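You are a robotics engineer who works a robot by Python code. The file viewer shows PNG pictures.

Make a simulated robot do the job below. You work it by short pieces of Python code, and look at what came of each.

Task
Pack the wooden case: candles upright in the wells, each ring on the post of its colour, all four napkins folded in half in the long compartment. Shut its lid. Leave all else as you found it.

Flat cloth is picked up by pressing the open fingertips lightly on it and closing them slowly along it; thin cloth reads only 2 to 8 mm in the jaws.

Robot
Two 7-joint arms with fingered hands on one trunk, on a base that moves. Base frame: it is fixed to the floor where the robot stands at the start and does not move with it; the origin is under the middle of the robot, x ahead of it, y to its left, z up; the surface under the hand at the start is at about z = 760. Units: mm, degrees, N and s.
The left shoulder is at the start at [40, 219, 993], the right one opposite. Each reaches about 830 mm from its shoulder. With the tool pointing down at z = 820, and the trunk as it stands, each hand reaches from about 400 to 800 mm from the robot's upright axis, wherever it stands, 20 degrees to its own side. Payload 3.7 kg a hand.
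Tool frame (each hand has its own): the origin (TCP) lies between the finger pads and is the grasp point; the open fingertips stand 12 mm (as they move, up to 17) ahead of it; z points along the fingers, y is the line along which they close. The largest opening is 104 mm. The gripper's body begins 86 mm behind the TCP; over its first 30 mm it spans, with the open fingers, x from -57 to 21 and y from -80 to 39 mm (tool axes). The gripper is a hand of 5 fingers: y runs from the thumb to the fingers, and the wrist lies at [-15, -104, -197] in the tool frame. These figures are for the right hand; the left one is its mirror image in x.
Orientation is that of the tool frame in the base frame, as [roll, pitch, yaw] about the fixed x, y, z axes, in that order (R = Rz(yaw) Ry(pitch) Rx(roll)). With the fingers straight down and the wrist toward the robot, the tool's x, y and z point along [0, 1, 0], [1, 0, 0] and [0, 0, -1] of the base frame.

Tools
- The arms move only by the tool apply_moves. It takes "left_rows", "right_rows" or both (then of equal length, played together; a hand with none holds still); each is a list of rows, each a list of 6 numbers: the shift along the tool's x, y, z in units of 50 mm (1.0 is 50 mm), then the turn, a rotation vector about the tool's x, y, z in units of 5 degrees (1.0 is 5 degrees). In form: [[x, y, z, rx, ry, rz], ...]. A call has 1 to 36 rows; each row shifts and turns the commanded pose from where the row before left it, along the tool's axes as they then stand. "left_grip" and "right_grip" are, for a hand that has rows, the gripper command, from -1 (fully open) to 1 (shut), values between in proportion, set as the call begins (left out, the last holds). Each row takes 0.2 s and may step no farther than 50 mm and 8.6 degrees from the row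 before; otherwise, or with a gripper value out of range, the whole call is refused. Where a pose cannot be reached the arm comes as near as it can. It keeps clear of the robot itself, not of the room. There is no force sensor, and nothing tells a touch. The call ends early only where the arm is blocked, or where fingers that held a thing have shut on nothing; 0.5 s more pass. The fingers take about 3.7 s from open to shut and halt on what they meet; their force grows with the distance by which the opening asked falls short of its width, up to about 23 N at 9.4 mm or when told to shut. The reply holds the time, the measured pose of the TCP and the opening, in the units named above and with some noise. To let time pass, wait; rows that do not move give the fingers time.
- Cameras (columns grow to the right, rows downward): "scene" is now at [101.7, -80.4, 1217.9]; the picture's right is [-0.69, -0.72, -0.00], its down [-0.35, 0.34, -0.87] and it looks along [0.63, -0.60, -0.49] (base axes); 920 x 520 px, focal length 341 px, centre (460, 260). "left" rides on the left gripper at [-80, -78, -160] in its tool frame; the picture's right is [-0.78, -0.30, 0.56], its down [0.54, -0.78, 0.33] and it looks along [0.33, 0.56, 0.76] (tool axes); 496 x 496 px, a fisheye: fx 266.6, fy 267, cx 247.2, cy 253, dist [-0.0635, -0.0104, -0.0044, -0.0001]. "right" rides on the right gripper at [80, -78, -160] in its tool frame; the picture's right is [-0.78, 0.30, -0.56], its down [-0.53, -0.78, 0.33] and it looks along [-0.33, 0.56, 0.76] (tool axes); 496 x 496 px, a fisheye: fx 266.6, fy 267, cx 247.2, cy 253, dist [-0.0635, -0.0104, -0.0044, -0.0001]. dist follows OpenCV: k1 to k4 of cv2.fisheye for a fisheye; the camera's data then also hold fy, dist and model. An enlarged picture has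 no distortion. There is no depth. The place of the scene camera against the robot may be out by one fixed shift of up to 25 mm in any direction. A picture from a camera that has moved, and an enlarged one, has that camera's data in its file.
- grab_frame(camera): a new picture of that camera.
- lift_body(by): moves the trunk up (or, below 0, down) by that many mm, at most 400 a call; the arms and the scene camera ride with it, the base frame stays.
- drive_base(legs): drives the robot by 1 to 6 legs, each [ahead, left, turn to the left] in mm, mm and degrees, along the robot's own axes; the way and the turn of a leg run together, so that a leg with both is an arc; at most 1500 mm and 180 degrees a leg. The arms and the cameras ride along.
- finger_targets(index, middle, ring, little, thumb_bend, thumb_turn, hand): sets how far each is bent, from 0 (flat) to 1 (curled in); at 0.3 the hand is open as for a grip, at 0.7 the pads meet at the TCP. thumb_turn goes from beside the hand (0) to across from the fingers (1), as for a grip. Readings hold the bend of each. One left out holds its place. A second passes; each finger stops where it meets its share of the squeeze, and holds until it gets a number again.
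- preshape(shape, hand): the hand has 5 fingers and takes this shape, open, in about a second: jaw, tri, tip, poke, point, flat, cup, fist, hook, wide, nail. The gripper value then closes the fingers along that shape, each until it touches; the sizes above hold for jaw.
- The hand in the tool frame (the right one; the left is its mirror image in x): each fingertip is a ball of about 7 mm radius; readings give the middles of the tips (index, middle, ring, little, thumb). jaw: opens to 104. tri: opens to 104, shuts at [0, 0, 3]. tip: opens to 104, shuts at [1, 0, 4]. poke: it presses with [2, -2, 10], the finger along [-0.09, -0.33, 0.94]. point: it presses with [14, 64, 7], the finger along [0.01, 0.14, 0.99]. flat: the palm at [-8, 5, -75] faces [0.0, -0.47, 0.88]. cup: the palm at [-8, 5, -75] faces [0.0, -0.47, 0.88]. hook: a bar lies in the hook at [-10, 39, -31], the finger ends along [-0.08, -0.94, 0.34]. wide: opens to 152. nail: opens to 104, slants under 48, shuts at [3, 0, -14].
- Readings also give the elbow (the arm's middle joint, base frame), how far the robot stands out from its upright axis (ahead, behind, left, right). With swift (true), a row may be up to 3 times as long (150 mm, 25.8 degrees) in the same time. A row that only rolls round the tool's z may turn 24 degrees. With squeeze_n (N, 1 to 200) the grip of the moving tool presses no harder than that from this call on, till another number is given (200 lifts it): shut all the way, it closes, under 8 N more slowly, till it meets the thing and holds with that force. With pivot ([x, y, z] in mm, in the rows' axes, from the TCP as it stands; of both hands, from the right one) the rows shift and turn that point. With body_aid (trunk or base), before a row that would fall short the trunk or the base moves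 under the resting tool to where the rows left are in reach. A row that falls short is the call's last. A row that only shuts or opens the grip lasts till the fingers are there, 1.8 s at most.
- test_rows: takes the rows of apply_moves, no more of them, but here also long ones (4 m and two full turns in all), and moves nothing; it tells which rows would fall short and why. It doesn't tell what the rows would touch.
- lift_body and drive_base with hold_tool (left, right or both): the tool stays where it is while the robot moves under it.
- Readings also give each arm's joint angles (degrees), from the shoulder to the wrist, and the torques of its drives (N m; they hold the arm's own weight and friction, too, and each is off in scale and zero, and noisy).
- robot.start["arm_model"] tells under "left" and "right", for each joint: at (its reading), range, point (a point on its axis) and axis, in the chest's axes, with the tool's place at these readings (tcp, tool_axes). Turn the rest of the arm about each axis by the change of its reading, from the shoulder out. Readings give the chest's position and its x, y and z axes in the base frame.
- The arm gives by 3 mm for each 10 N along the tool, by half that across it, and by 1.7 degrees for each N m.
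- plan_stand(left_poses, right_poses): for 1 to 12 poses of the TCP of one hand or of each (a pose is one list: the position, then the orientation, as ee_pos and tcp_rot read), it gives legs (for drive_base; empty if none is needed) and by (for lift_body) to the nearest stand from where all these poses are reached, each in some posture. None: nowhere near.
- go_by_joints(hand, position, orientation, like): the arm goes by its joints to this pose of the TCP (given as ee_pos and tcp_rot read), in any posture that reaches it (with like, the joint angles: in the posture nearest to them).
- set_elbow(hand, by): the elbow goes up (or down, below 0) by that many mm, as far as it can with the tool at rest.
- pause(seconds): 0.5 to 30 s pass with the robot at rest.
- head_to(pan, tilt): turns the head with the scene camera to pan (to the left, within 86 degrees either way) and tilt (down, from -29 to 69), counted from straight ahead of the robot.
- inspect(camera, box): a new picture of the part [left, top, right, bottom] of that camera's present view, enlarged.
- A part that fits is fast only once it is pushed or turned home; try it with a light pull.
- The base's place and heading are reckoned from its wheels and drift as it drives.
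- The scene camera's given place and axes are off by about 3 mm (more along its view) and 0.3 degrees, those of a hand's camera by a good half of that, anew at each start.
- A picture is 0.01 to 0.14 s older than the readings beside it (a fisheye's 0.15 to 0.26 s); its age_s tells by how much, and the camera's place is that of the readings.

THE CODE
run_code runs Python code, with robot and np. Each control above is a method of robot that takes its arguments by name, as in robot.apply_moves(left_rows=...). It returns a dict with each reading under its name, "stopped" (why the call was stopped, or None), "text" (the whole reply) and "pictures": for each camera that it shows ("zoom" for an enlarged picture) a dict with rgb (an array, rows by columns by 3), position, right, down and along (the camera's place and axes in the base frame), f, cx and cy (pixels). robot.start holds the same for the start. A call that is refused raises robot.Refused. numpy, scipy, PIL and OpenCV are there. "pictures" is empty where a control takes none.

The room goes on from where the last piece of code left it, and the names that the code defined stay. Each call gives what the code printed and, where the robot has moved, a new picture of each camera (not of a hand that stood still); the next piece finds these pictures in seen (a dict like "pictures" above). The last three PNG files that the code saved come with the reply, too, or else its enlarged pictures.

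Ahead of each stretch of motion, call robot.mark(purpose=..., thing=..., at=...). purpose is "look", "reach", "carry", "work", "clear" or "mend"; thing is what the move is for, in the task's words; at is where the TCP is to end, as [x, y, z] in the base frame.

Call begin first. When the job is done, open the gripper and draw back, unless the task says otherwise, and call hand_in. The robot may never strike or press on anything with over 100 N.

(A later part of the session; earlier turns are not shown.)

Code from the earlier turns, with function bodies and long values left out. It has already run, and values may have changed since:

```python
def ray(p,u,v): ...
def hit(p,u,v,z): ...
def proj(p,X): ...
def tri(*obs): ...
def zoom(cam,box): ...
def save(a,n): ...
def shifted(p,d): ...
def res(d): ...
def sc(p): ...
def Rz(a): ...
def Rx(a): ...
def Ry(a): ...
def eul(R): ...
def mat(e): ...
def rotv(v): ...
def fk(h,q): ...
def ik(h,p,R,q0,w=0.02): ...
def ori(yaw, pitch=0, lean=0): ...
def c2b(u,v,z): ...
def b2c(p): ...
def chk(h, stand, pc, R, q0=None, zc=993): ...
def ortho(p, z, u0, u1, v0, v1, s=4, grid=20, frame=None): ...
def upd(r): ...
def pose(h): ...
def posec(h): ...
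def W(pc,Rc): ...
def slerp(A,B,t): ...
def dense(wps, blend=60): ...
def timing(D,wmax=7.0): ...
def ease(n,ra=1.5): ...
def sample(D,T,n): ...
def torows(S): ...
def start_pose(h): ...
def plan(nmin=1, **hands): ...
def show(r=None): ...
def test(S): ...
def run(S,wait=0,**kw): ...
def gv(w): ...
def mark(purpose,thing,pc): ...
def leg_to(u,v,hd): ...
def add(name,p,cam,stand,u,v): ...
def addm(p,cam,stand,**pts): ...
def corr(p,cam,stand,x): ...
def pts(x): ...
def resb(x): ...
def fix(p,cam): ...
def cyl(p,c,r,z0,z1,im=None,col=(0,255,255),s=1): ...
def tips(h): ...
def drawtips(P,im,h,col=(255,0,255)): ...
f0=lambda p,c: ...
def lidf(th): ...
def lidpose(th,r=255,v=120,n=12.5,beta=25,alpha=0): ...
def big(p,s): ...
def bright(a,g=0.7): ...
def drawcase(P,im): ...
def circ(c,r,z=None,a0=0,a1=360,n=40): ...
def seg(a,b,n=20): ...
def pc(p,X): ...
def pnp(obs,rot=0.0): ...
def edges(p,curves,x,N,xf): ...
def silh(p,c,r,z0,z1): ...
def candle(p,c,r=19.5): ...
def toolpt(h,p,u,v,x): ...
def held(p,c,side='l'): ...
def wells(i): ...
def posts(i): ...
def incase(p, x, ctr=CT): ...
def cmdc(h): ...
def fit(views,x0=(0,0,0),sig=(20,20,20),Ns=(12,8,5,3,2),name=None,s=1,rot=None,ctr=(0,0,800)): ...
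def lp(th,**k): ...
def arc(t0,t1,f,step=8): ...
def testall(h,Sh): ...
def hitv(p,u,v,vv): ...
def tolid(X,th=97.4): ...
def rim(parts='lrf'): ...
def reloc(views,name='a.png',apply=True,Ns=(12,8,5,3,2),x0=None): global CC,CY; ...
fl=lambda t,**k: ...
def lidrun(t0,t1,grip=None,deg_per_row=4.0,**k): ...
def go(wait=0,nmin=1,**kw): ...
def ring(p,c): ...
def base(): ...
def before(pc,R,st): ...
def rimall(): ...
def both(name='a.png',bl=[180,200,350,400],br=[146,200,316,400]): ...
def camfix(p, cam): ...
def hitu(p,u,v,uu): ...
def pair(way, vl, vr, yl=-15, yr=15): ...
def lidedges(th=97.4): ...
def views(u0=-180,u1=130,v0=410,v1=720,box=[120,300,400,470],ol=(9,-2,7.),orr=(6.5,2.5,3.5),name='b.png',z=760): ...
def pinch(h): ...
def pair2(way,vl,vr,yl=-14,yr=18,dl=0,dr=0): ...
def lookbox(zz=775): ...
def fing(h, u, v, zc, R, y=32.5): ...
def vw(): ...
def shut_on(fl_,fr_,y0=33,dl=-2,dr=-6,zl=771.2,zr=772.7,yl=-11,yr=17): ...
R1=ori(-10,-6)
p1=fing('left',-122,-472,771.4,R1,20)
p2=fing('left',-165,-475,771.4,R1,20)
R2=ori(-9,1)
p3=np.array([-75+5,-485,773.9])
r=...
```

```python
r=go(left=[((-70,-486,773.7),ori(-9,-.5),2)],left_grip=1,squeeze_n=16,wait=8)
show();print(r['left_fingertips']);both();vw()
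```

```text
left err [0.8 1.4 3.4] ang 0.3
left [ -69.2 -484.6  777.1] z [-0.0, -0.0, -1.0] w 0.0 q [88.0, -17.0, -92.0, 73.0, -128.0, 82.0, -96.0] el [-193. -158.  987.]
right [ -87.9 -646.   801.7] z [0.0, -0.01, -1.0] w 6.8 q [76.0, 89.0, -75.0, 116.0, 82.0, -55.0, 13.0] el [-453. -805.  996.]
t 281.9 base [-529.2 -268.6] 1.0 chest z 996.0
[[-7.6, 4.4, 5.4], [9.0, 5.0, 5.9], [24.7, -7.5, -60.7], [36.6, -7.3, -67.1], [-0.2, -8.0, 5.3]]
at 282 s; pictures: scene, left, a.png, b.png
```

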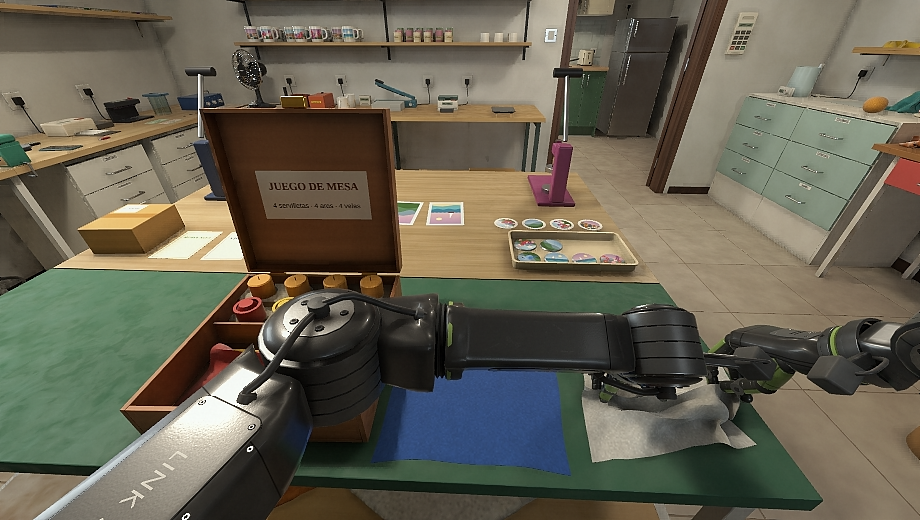

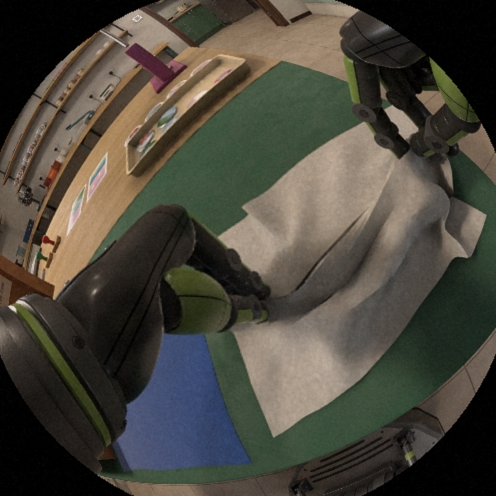

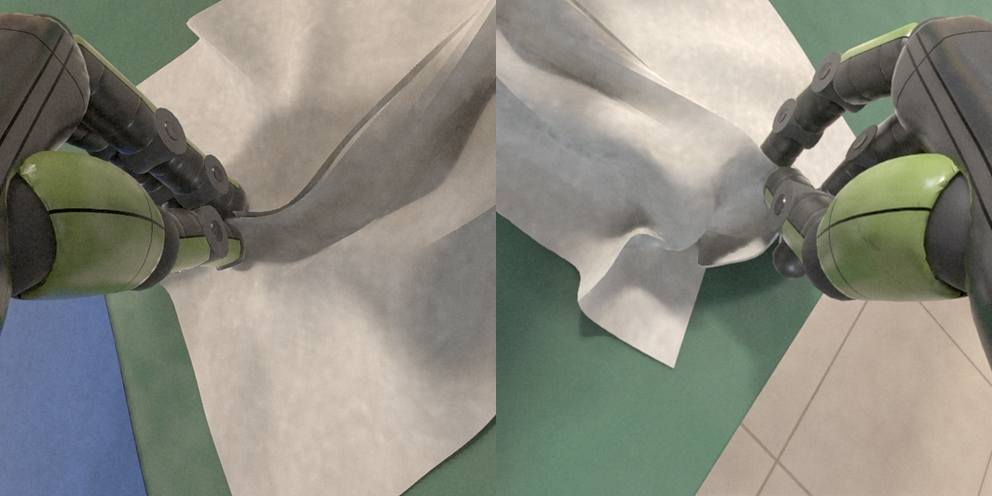

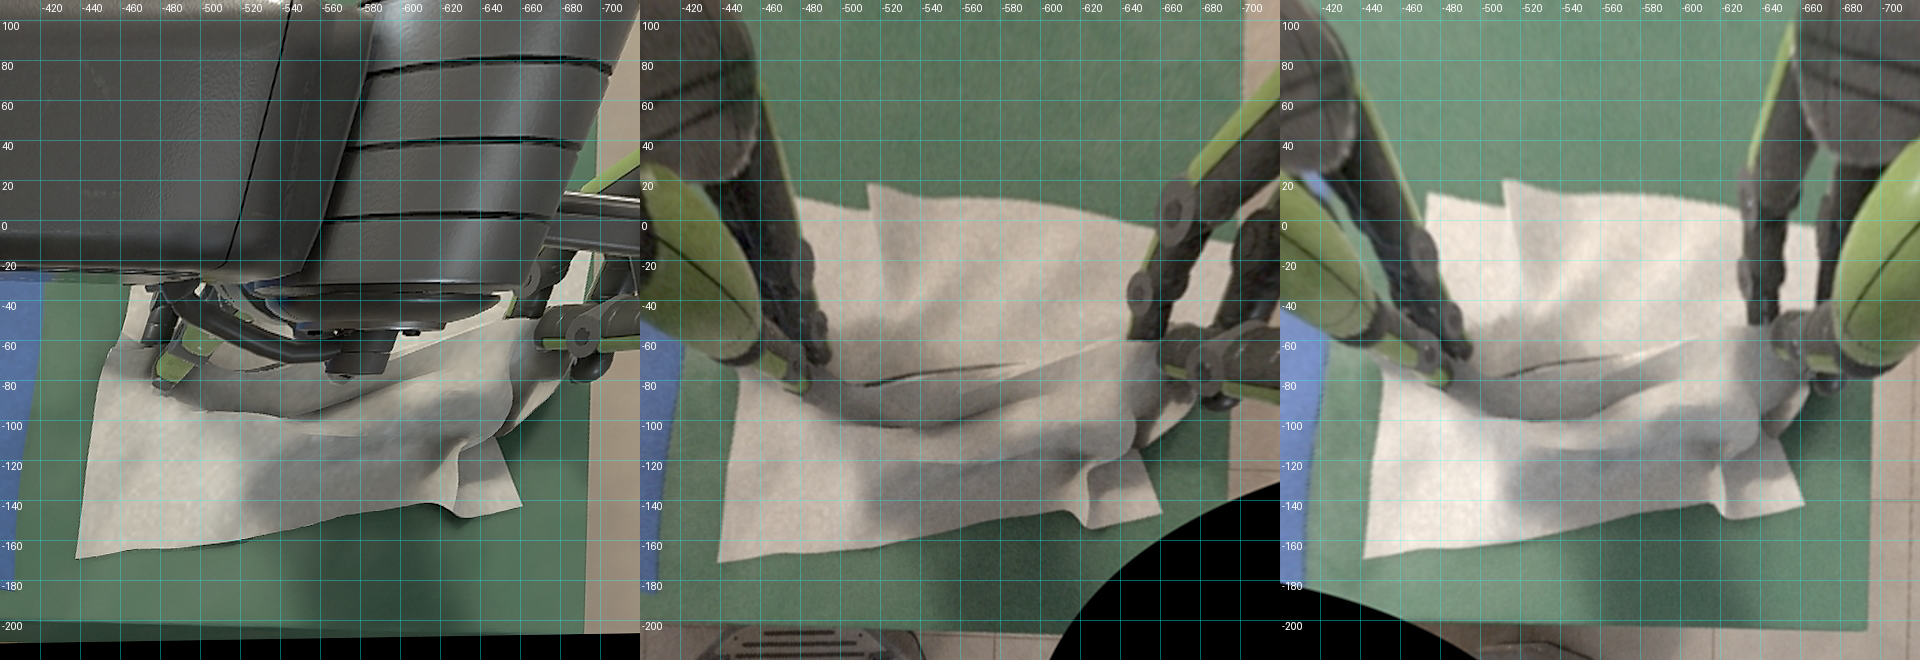

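```python
mark('carry','white napkin',(-72,-484,900))
r=go(left=[((-70,-485,800),ori(-10,0),6,10),((-74,-483,900),ori(-11,0),13)],right=[((-88,-647,812),ori(17,0),3,6),((-90,-650,900),ori(17,0),12)])
show();print(r['left_fingertips'],r['right_fingertips']);both()
z=zoom('scene',[540,290,800,450]);save(bright(z['rgb']),'b.png')
```

```text
left err [0.8 1.8 0.8] ang 0.2
right err [ 0.1  0.6 -1.3] ang 0.3
left [ -73.2 -481.2  900.8] z [-0.0, 0.0, -1.0] w 0.0 q [106.0, -16.0, -87.0, 72.0, -112.0, 85.0, -102.0] el [-201. -152. 1077.]
right [ -89.9 -649.4  898.7] z [0.0, -0.01, -1.0] w 6.8 q [85.0, 86.0, -64.0, 112.0, 90.0, -73.0, 11.0] el [-440. -804. 1000.]
t 285.2 base [-529.2 -268.6] 1.0 chest z 994.6
[[-7.1, 5.0, 5.1], [9.2, 4.4, 6.0], [25.0, -4.5, -65.9], [37.4, -4.4, -71.3], [-0.2, -8.0, 5.3]] [[8.3, 23.7, 2.7], [-9.8, -10.6, -1.8], [-25.9, -4.3, -65.9], [-37.4, -5.4, -70.2], [3.6, 9.7, -4.0]]
at 286 s; pictures: scene, right, left, a.png, b.png
```

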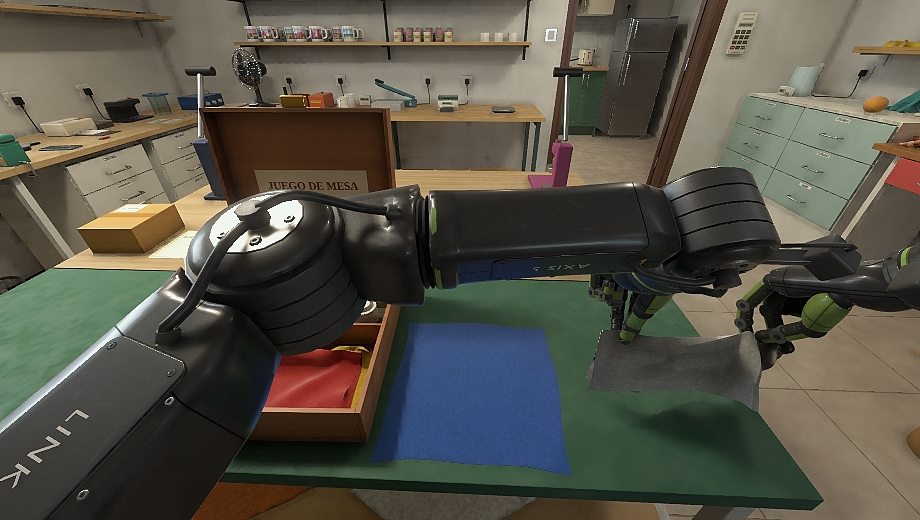

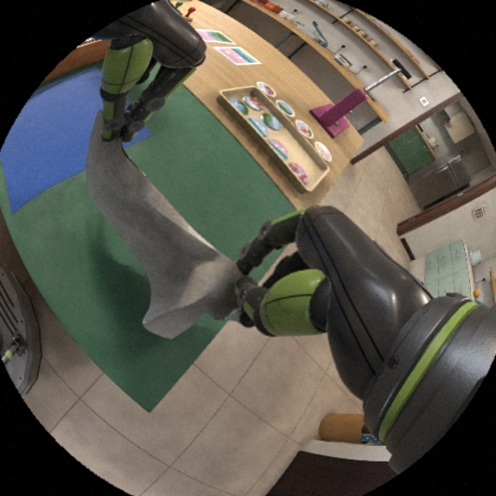

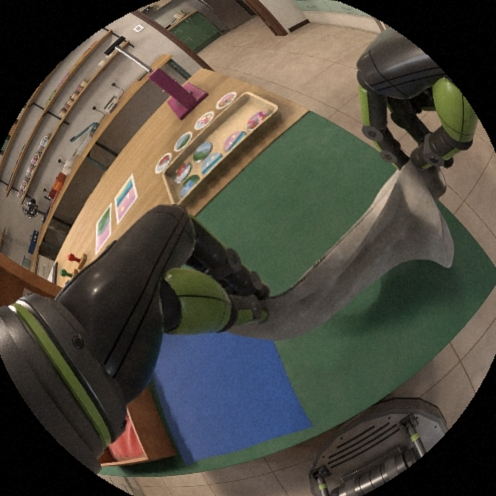

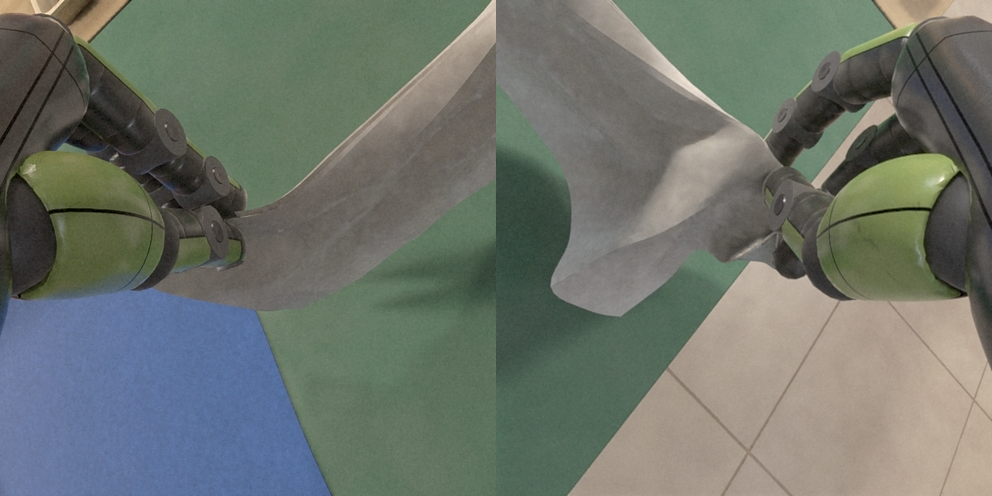

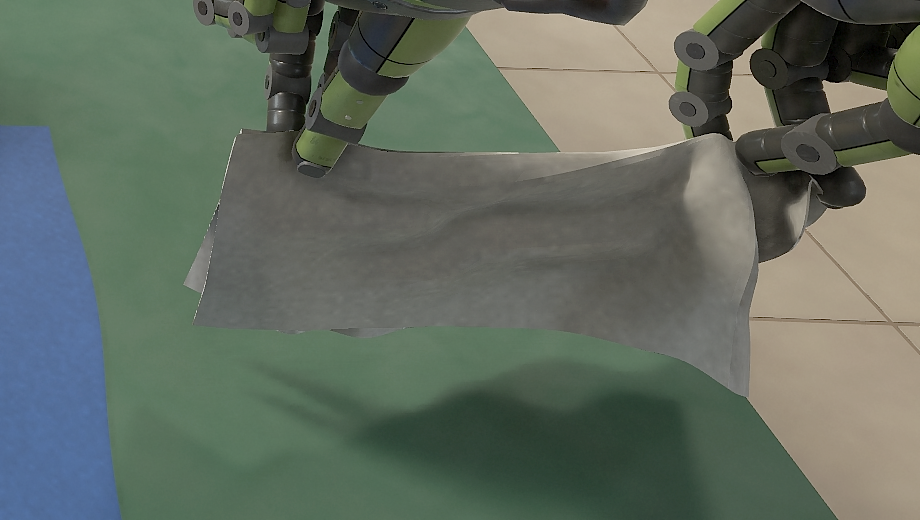

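```python
Z=camfix(z,'s')
for nm,q,u in [('tl',(240,130),-76),('bl',(193,322),-78),('bl far',(183,285),-60),('bm',(470,326),-85),('tm',(470,152),-82),('br',(746,397),-110),('tr',(715,133),-82)]:
    print(nm,hitu(Z,*q,u))
z2=zoom('left',[350,130,480,290]);z3=zoom('right',[120,220,290,370]);z4=zoom('right',[70,90,200,240])
save(np.hstack([bright(q['rgb']) for q in(z2,z3,z4)]),'a.png')
z5=zoom('scene',[700,310,810,425]);save(bright(z5['rgb']),'b.png')
```

```text
tl [ -76.  -450.2  896.4]
bl [ -78.  -454.8  781.2]
bl far [ -60.  -455.1  783.5]
bm [ -85.  -570.5  790.5]
tm [ -82.  -537.8  892. ]
br [-110.  -676.2  779.9]
tr [ -82.  -626.4  903.6]
at 286 s; pictures: a.png, b.png
```

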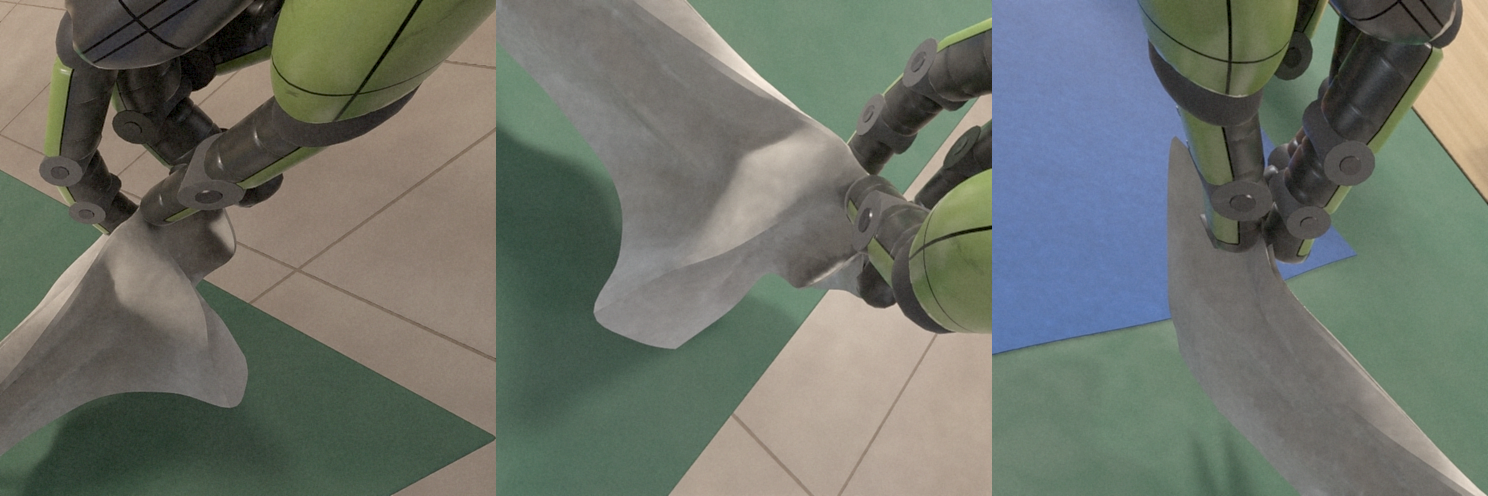

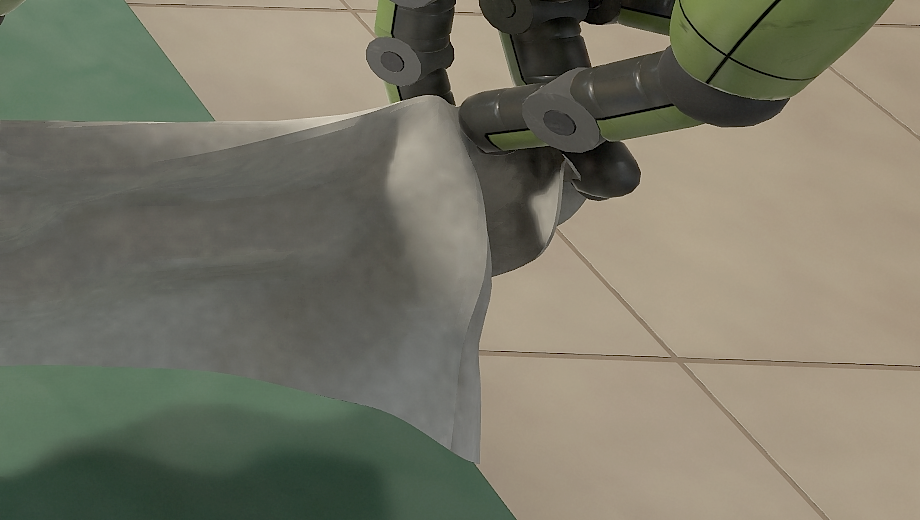

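```python
mark('mend','white napkin',(-90,-650,900))
r=upd(robot.finger_targets(middle=0.57,hand='right'))
show();print(r['right_fingertips'],r['right_bend'])
z2=zoom('left',[350,130,480,290]);z3=zoom('right',[120,220,290,370])
save(np.hstack([bright(q['rgb']) for q in(z2,z3)]),'a.png')
z=zoom('scene',[560,290,820,450]);save(bright(z['rgb']),'b.png')
```

```text
left [ -73.3 -481.   900.6] z [-0.0, 0.0, -1.0] w 0.0 q [106.0, -16.0, -87.0, 72.0, -112.0, 85.0, -102.0] el [-202. -152. 1076.]
right [ -89.8 -649.3  898.4] z [0.0, -0.01, -1.0] w 0.0 q [85.0, 86.0, -64.0, 112.0, 90.0, -73.0, 11.0] el [-440. -804. 1000.]
t 287.6 base [-529.2 -268.6] 1.0 chest z 994.6
[[8.3, 23.7, 2.7], [-10.1, -1.7, -3.3], [-25.9, -4.3, -65.9], [-37.4, -5.4, -70.2], [3.5, 11.3, -5.4]] [0.58, 0.74, 1.0, 1.0, 0.79, 1.0]
at 289 s; pictures: scene, right, a.png, b.png
```

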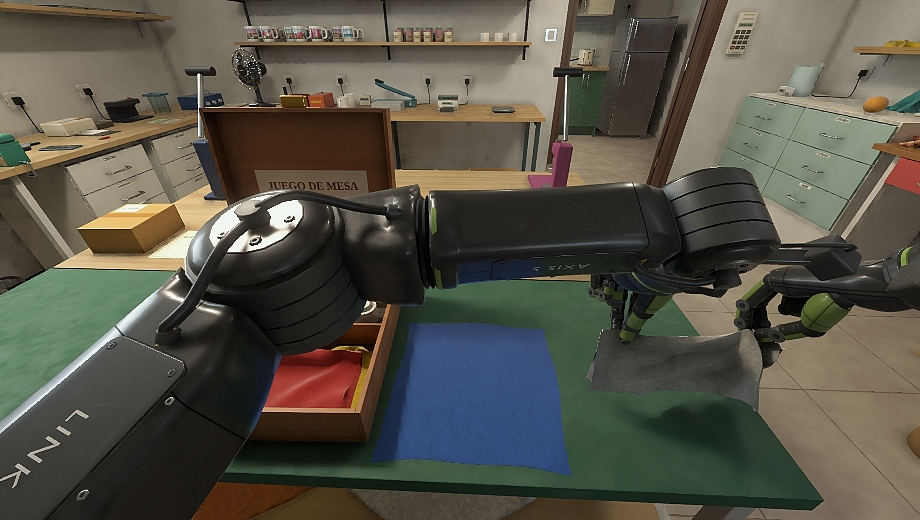

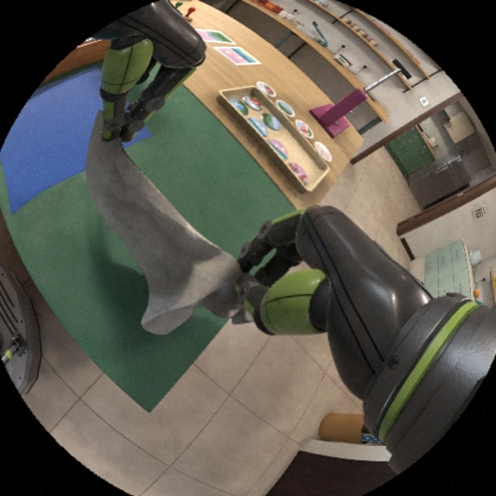

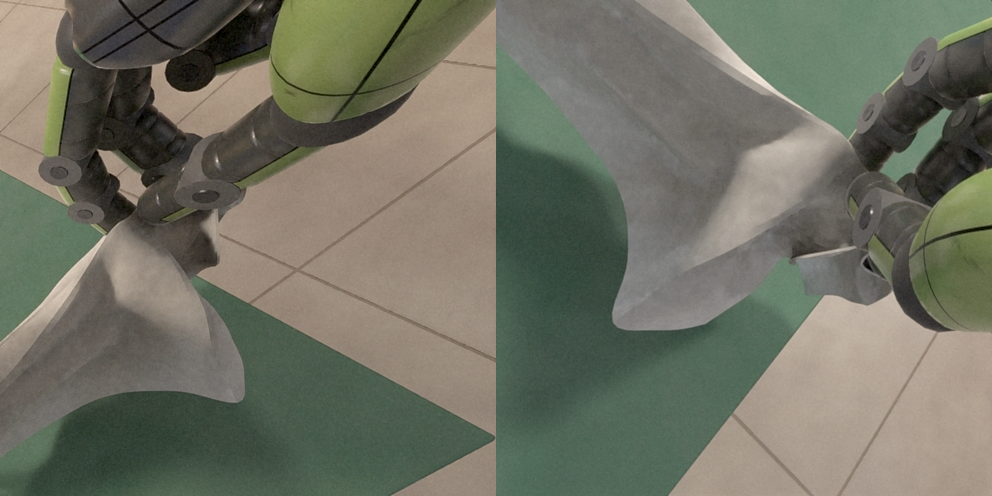

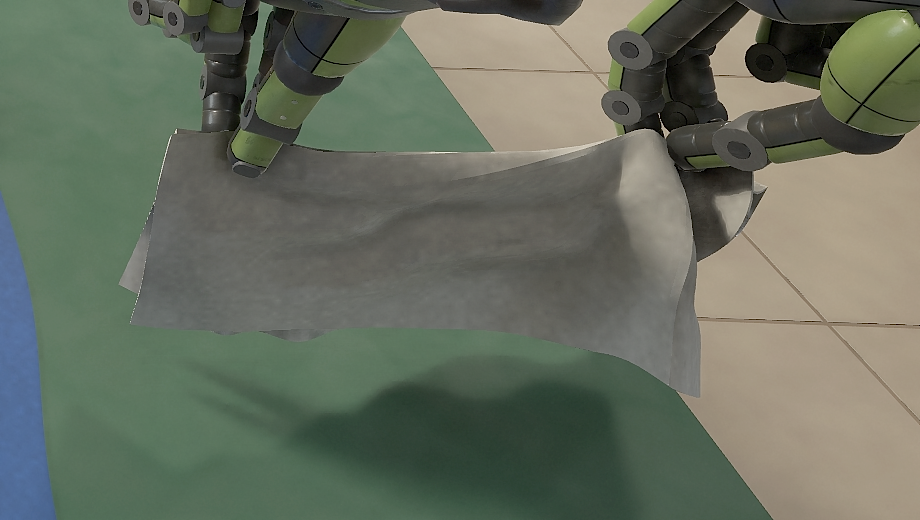

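```python
z2=zoom('left',[395,140,455,220]);z3=zoom('right',[205,265,275,335])
save(np.hstack([bright(q['rgb']) for q in(z2,z3)]),'a.png')
z=zoom('scene',[735,320,795,380]);save(bright(z['rgb']),'b.png');print(r['text'])
```

```text
t: 287.6
left_ee_pos: [425.7, -928.7, 900.6]
left_tcp_rot: [-179.9, 0.0, 72.4]
left_width: 0.0
left_shape: tri
left_bend: [0.66, 0.7, 1.0, 1.0, 0.7, 1.0]
left_fingertips: [[-7.1, 5.0, 5.1], [9.2, 4.4, 6.0], [25.0, -4.5, -65.9], [37.4, -4.4, -71.3], [-0.2, -8.0, 5.3]]
left_joint angles: [105.5, -16.0, -86.6, 72.5, -111.6, 85.2, -102.0]
left_joint torques: [14.29, 2.48, 5.39, -1.55, -0.77, -0.03, -0.02]
left_elbow: [337.0, -587.0, 1075.9]
right_ee_pos: [389.5, -1093.9, 898.4]
right_tcp_rot: [180.0, 0.3, 100.2]
right_width: 0.0
right_shape: fingers
right_bend: [0.58, 0.74, 1.0, 1.0, 0.79, 1.0]
right_fingertips: [[8.3, 23.7, 2.7], [-10.1, -1.7, -3.3], [-25.9, -4.3, -65.9], [-37.4, -5.4, -70.2], [3.5, 11.3, -5.4]]
right_joint angles: [84.6, 86.4, -64.3, 112.4, 90.2, -72.6, 11.1]
right_joint torques: [6.9, 1.23, 8.82, -0.88, -0.23, 0.73, 0.01]
right_elbow: [23.9, -1206.0, 999.9]
trunk travel left (down, up): [-233.0, 238.0]
robot x, y, heading: [-2.1, -664.1, -5.8]
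stands out: [500.0, 420.0, 280.0, 600.0]
chest position: [-0.1, -669.5, 994.6]
chest axes: [[0.995, -0.0994, -0.0009], [0.0994, 0.995, 0.0029], [0.0006, -0.003, 1.0]]
head pan, tilt: [-0.1, 32.9]
at 290 s; pictures: a.png, b.png
```

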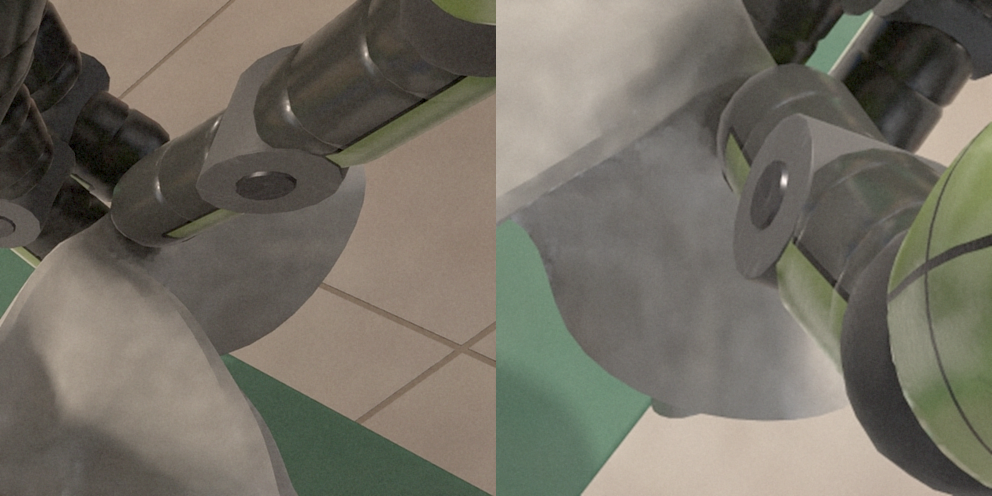

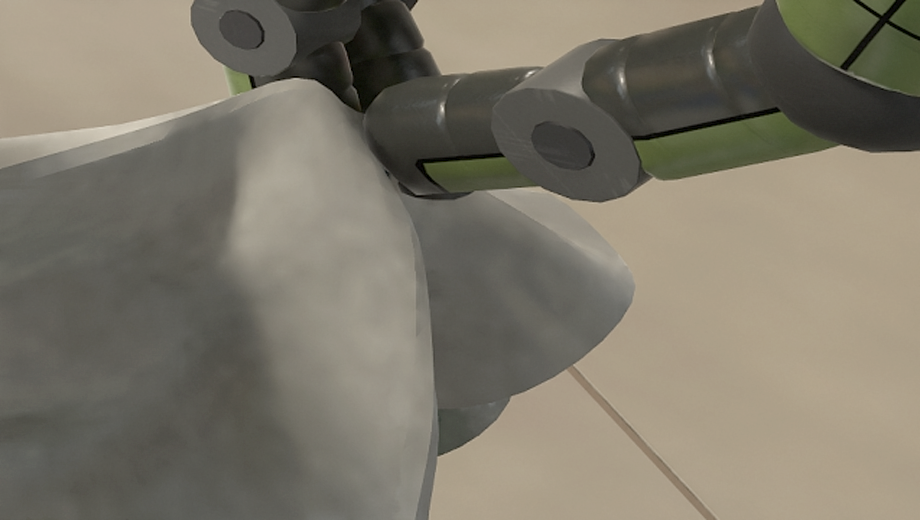

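```python
z2=zoom('left',[340,110,490,300]);z3=zoom('right',[100,200,300,380])
save(np.hstack([bright(q['rgb']) for q in(z2,z3)]),'a.png')
z=zoom('scene',[560,290,820,450]);save(bright(z['rgb']),'b.png')
```

```text
at 290 s; pictures: a.png, b.png
```

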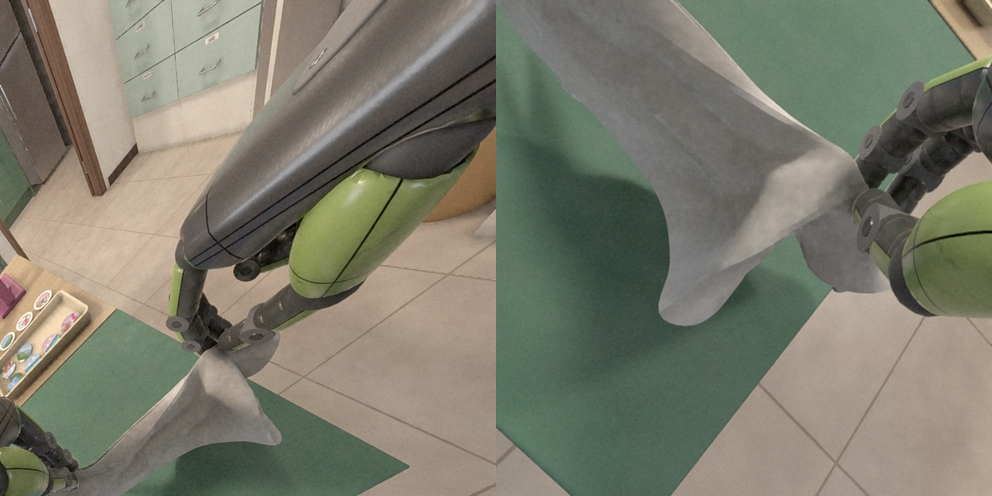

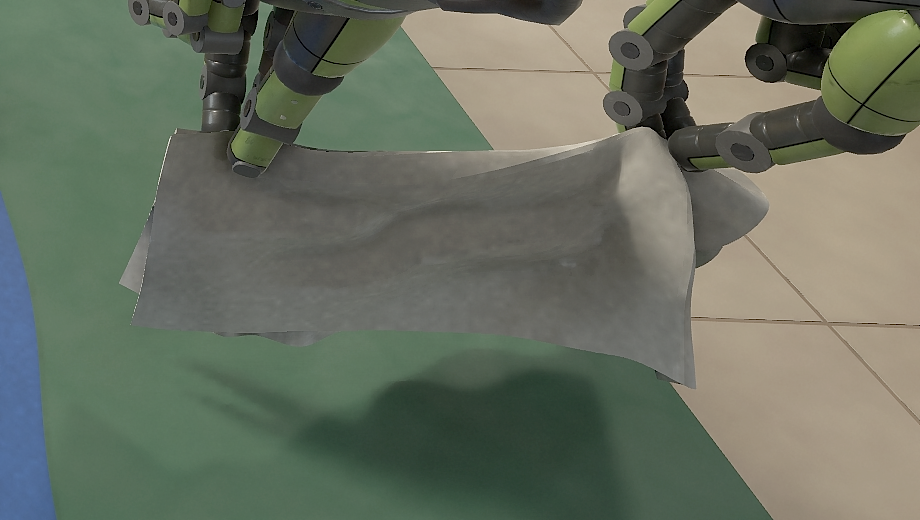

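```python
VL,VR=93.5,-80
kw=dict(yl=-11,yr=15,dl=1.5,dr=-15)
mark('carry','white napkin',(-146,47,917))
r=go(**pair2([(-100,-480,950,0,22,50),(-150,-220,958,0,28,70),(-160,-48,952,0,28,30),(-154,-45,910,0,18)],VL,VR,**kw))
show();print(r['right_fingertips'])
z=zoom('scene',[60,220,460,490]);save(bright(z['rgb']),'a.png')
```

```text
left err [ 1.2  4.4 -0.2] ang 0.4
right err [ 0.5  3.  -2.3] ang 0.2
left [-146.3   51.4  915.3] z [0.0, -0.0, -1.0] w 0.0 q [102.0, 85.0, -75.0, 128.0, -93.0, 78.0, -147.0] el [-455.  265. 1010.]
right [-162.2 -118.   912.2] z [0.0, -0.0, -1.0] w 0.0 q [115.0, -3.0, -89.0, 103.0, 77.0, -86.0, 94.0] el [-197. -449. 1130.]
t 295.9 base [-529.2 -268.6] 1.0 chest z 995.8
[[8.3, 23.7, 2.7], [-10.6, 25.3, 3.1], [-25.9, -4.3, -65.9], [-37.4, -5.4, -70.2], [2.4, 12.4, -4.9]]
at 296 s; pictures: scene, right, left, a.png
```

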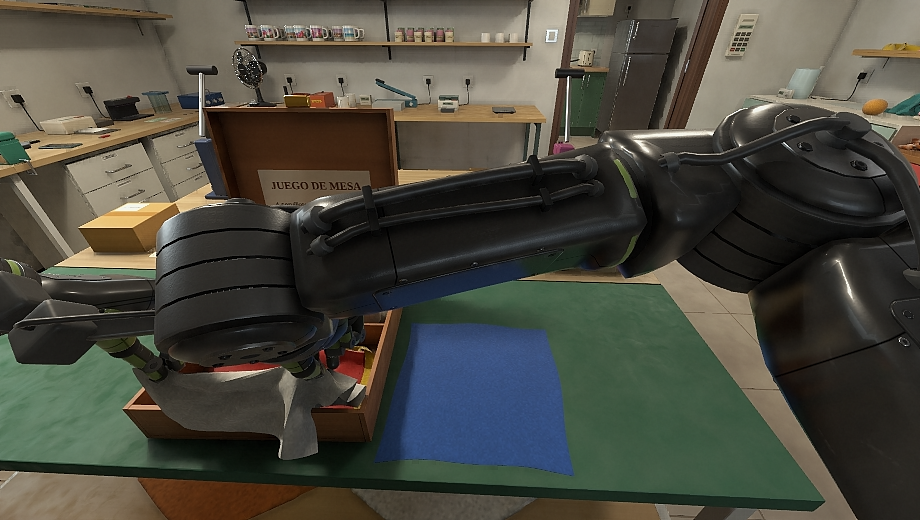

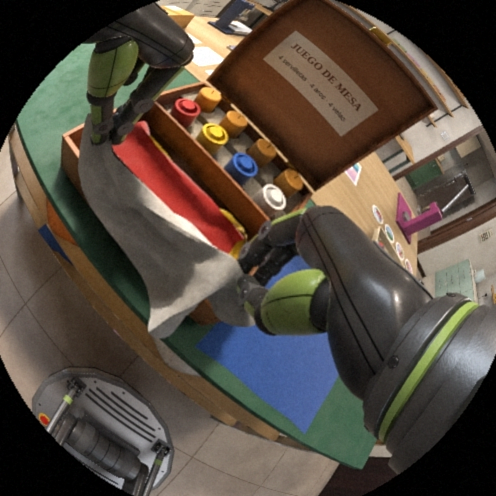

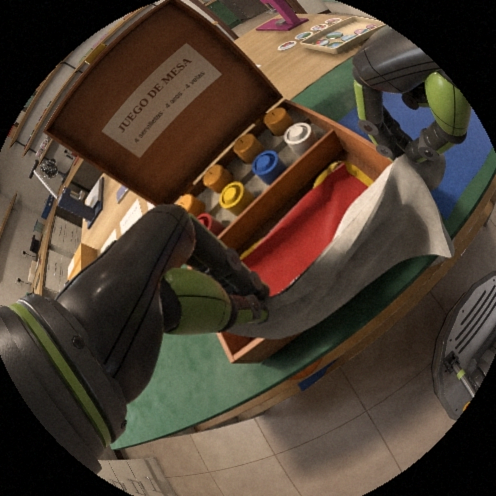

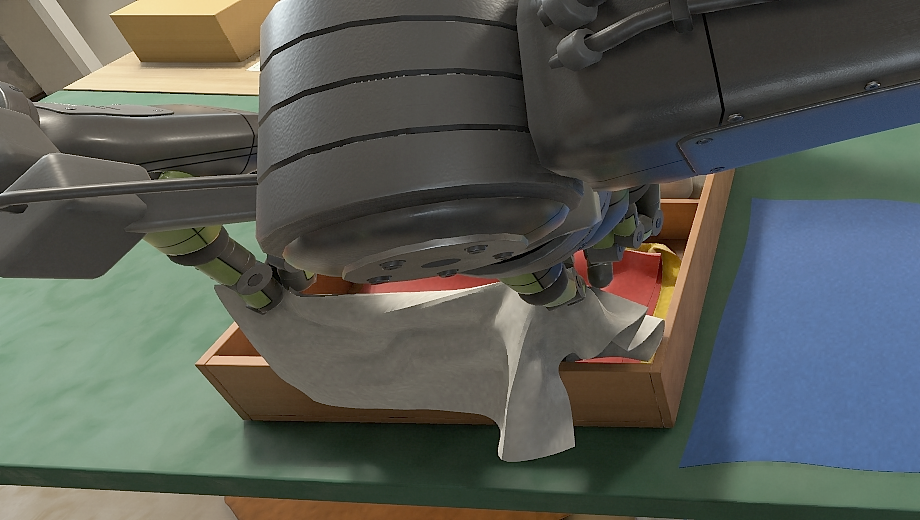

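```python
z2=zoom('left',[350,130,480,280]);z3=zoom('right',[130,230,290,380])
save(np.hstack([bright(q['rgb']) for q in(z2,z3)]),'a.png')
z=zoom('scene',[255,345,395,465]);save(bright(z['rgb']),'b.png')
```

```text
at 296 s; pictures: a.png, b.png
```

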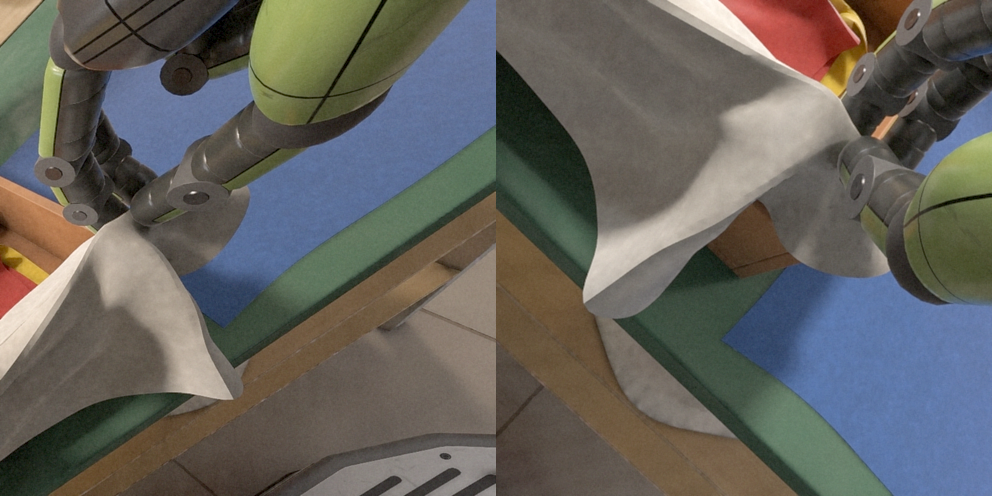

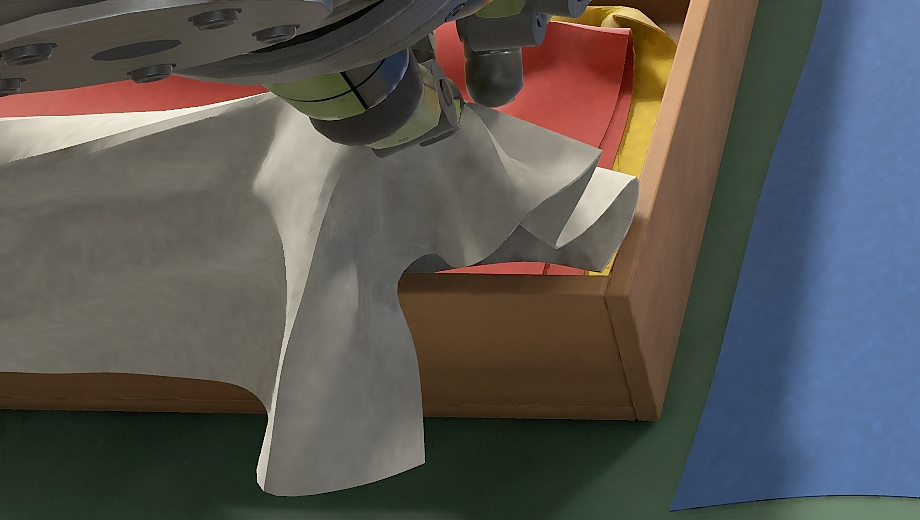

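```python
mark('carry','white napkin',(-24,96,808))
r=go(**pair2([(-112,-32,878,-2,13,25),(-72,-4,838,-5,12,20),(-45,7,812,-7,9,10),(-31,4,804,-7,7)],VL,VR,**kw))
show()
def lookbox(zz=780):
    z=zoom('scene',[90,250,420,460])
    Z=camfix(z,'s');L=camfix(robot.grab_frame(camera='left')['pictures']['left'],'l');R_=camfix(robot.grab_frame(camera='right')['pictures']['right'],'r')
    save(bright(z['rgb']),'a.png');save(np.hstack([bright(ortho(p,zz,-200,100,-180,180,1.7)) for p in(Z,L,R_)]),'b.png')
    zl=zoom('left',[290,100,496,330]);zr=zoom('right',[100,230,330,460]);save(np.hstack([bright(zl['rgb']),bright(zr['rgb'])]),'c.png')
lookbox()
```

```text
left err [ 1.2  3.7 -0.9] ang 0.4
right err [ 0.7  2.5 -1.9] ang 0.2
left [-23.3  99.7 808.6] z [-0.12, 0.02, -0.99] w 0.0 q [88.0, 70.0, -84.0, 98.0, -99.0, 65.0, -162.0] el [-370.  243.  997.]
right [-39.  -69.5 806.6] z [-0.11, -0.03, -0.99] w 0.0 q [94.0, -13.0, -92.0, 67.0, 67.0, -77.0, 69.0] el [-181. -394. 1022.]
t 300.3 base [-529.2 -268.6] 1.0 chest z 998.8
at 300 s; pictures: scene, right, left, a.png, b.png, c.png
```

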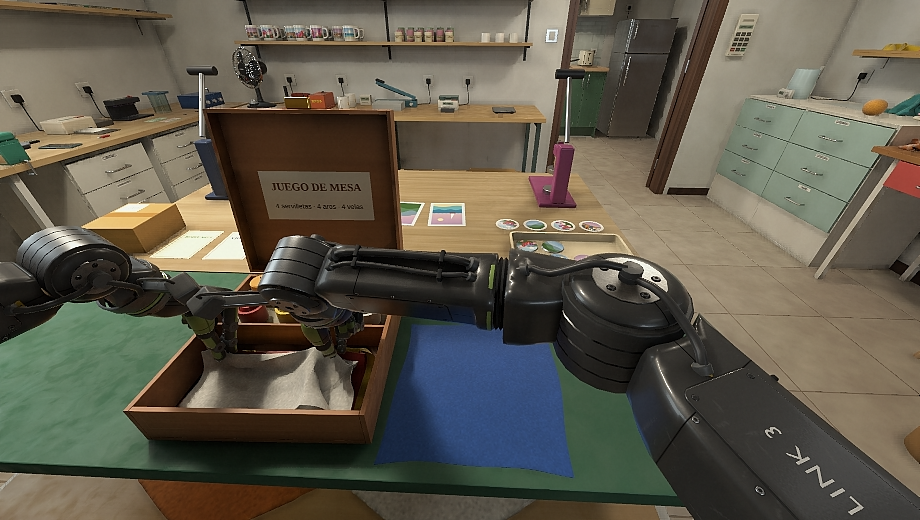

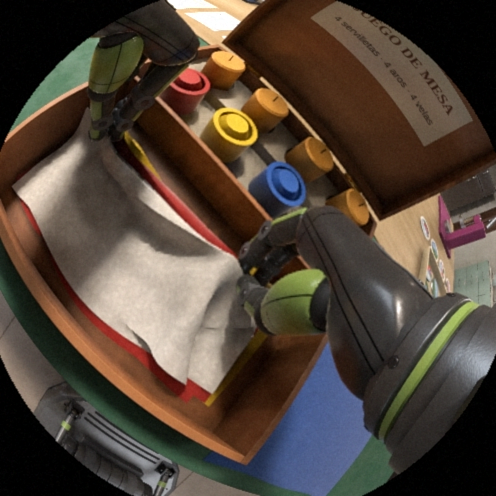

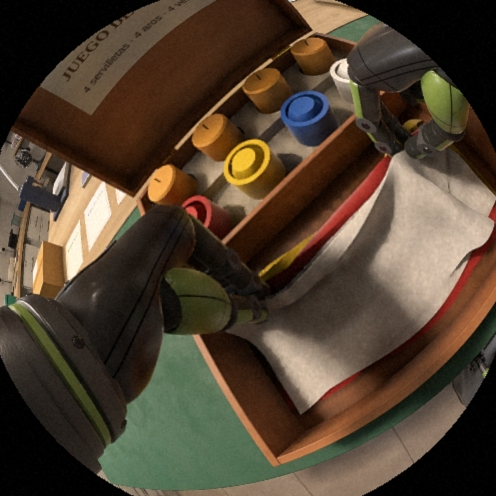

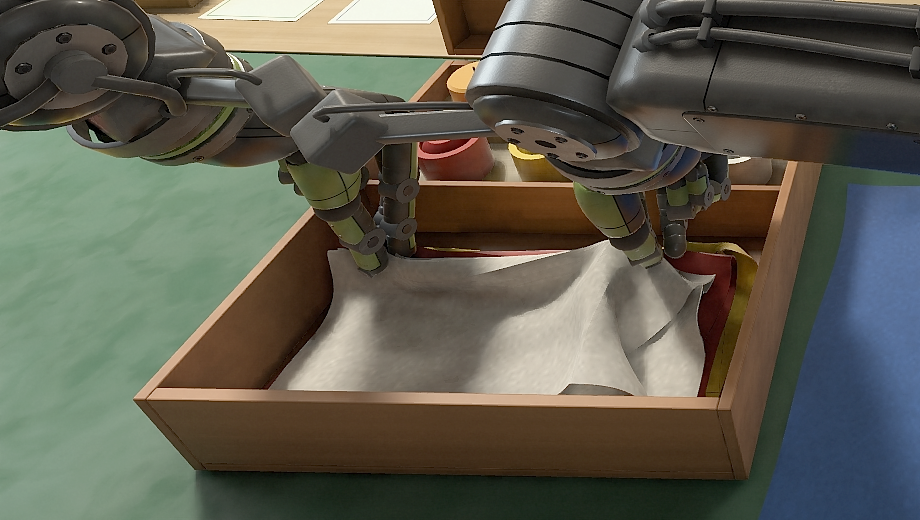

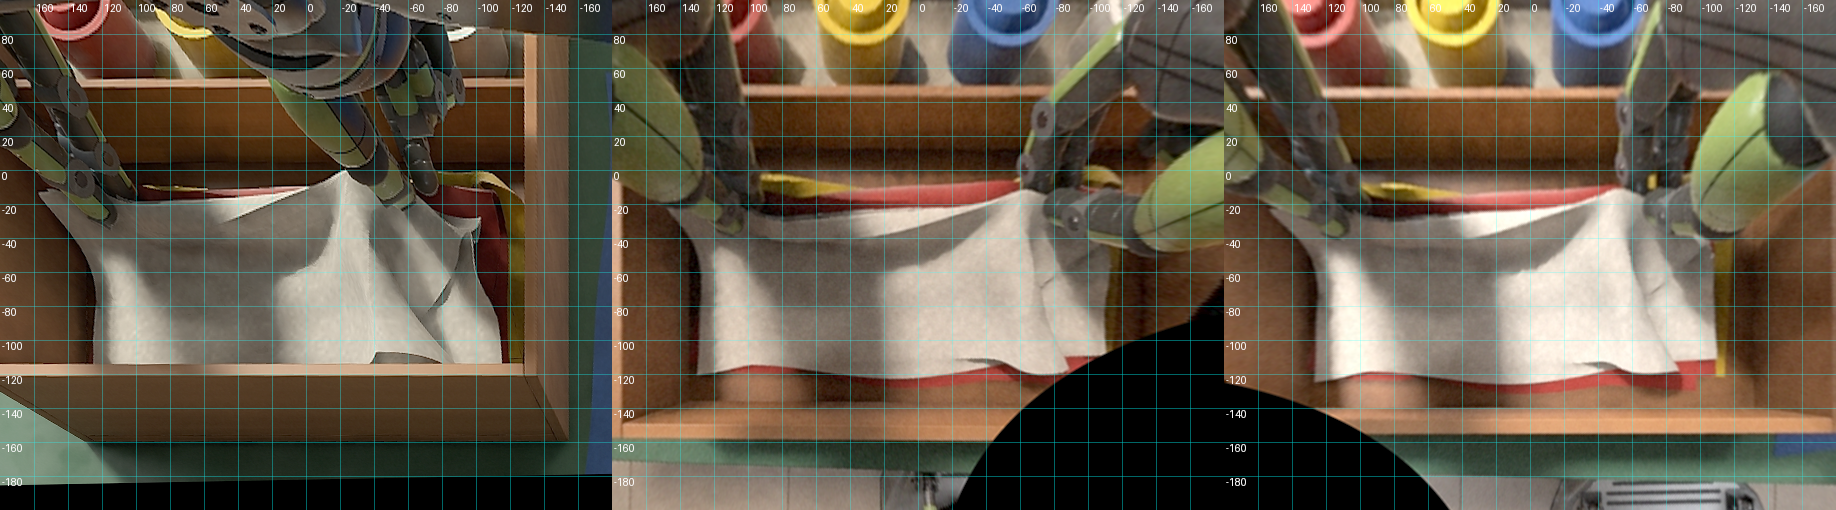

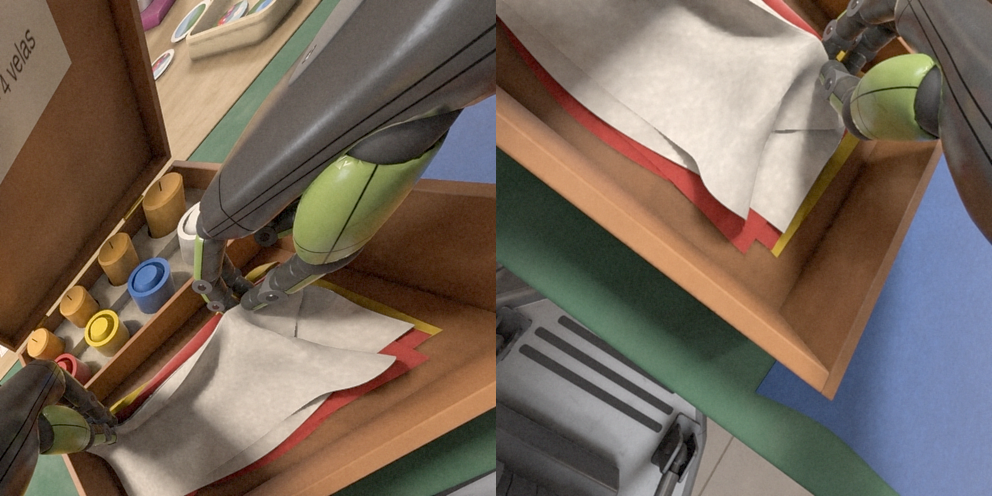

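```python
def where(name='a.png',apply=False):
    zc=zoom('scene',[100,290,420,460])
    cur=[seg((-140,-149.6,822),(20,-149.6,822)),seg((-135,-143.6,822),(20,-143.6,822),10),seg((-141,-140,822),(-141,140,822)),seg((-147,-140,822),(-147,140,822)),seg((-140,149.6,822),(-20,149.6,822),10),seg((-135,143.6,822),(-20,143.6,822),10)]
    return reloc([(fix(zc,'s'),cur)],apply=apply,name=name,Ns=(15,8,5,3,2))
where()
z=zoom('scene',[280,330,380,415]);save(bright(z['rgb']),'b.png')
```

```text
reloc [-0.8, 1.6, 0.22, -0.06, -0.01, -0.0] 0.32
at 300 s; pictures: a.png, b.png
```

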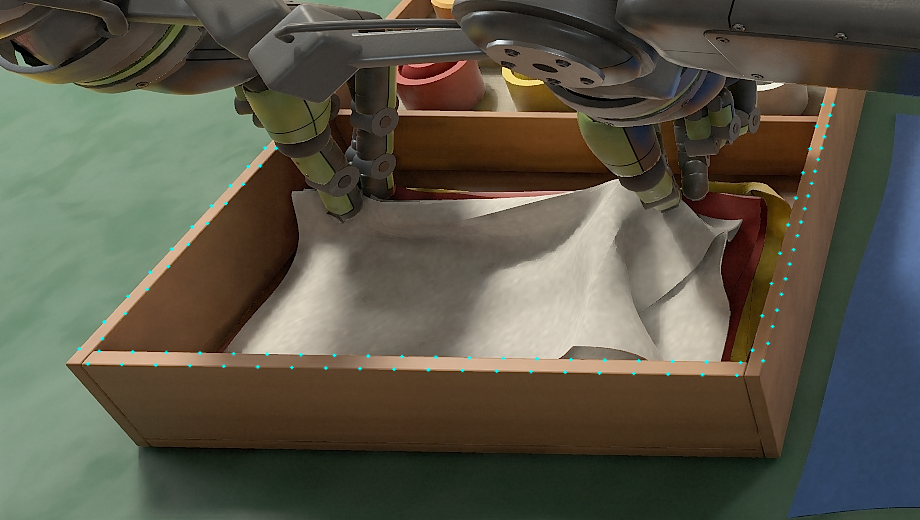

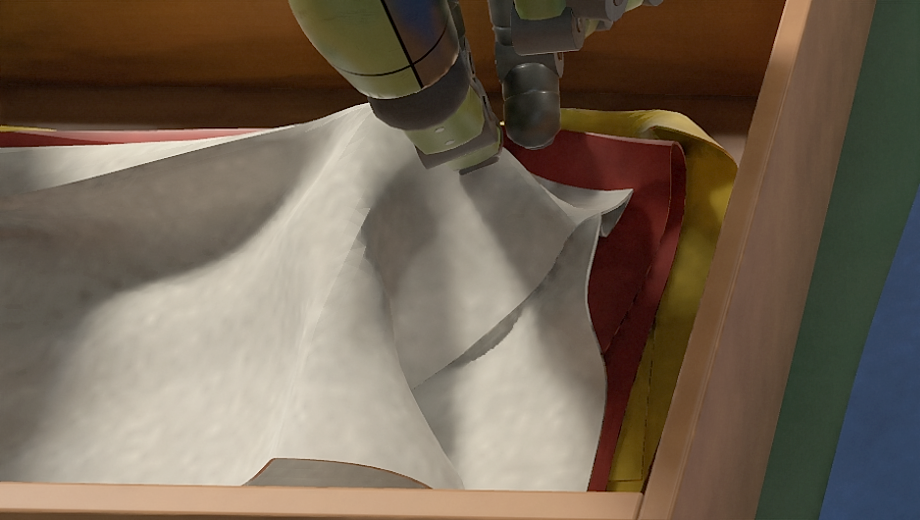

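```python
cr,Rr=cmdc('right');print(cr)
mark('clear','white napkin',cr+[-10,-5,45])
r=go(right=[(cr+[4,-5,-3],ori(15,-7),3)])
r=go(right=[(cr+[4,-5,0],ori(15,-7),1.2,1),(cr+[2,-5,20],ori(15,-6),8,8),(cr+[-20,-10,48],ori(15,-6),12)],right_grip=gv(30))
show();print(r['right_fingertips'],r['right_shape']);lookbox()
```

```text
[-39.7 -72.  808.5]
right err [ 0.6  3.1 -1.8] ang 0.3
right err [ 0.3  0.7 -2.3] ang 0.4
left [-23.6  99.9 809.6] z [-0.12, 0.02, -0.99] w 0.0 q [88.0, 70.0, -83.0, 98.0, -99.0, 66.0, -162.0] el [-369.  243.  994.]
right [-59.4 -81.3 854.2] z [-0.1, -0.03, -0.99] w 30.4 q [100.0, -10.0, -89.0, 74.0, 70.0, -82.0, 72.0] el [-180. -409. 1049.]
t 305.0 base [-529.2 -268.6] 1.0 chest z 995.3
[[9.8, 21.3, 3.8], [-9.0, 21.6, 3.6], [-24.6, -7.3, -54.7], [-35.0, -8.7, -62.1], [0.1, -23.6, 3.1]] tri
at 305 s; pictures: scene, right, a.png, b.png, c.png
```

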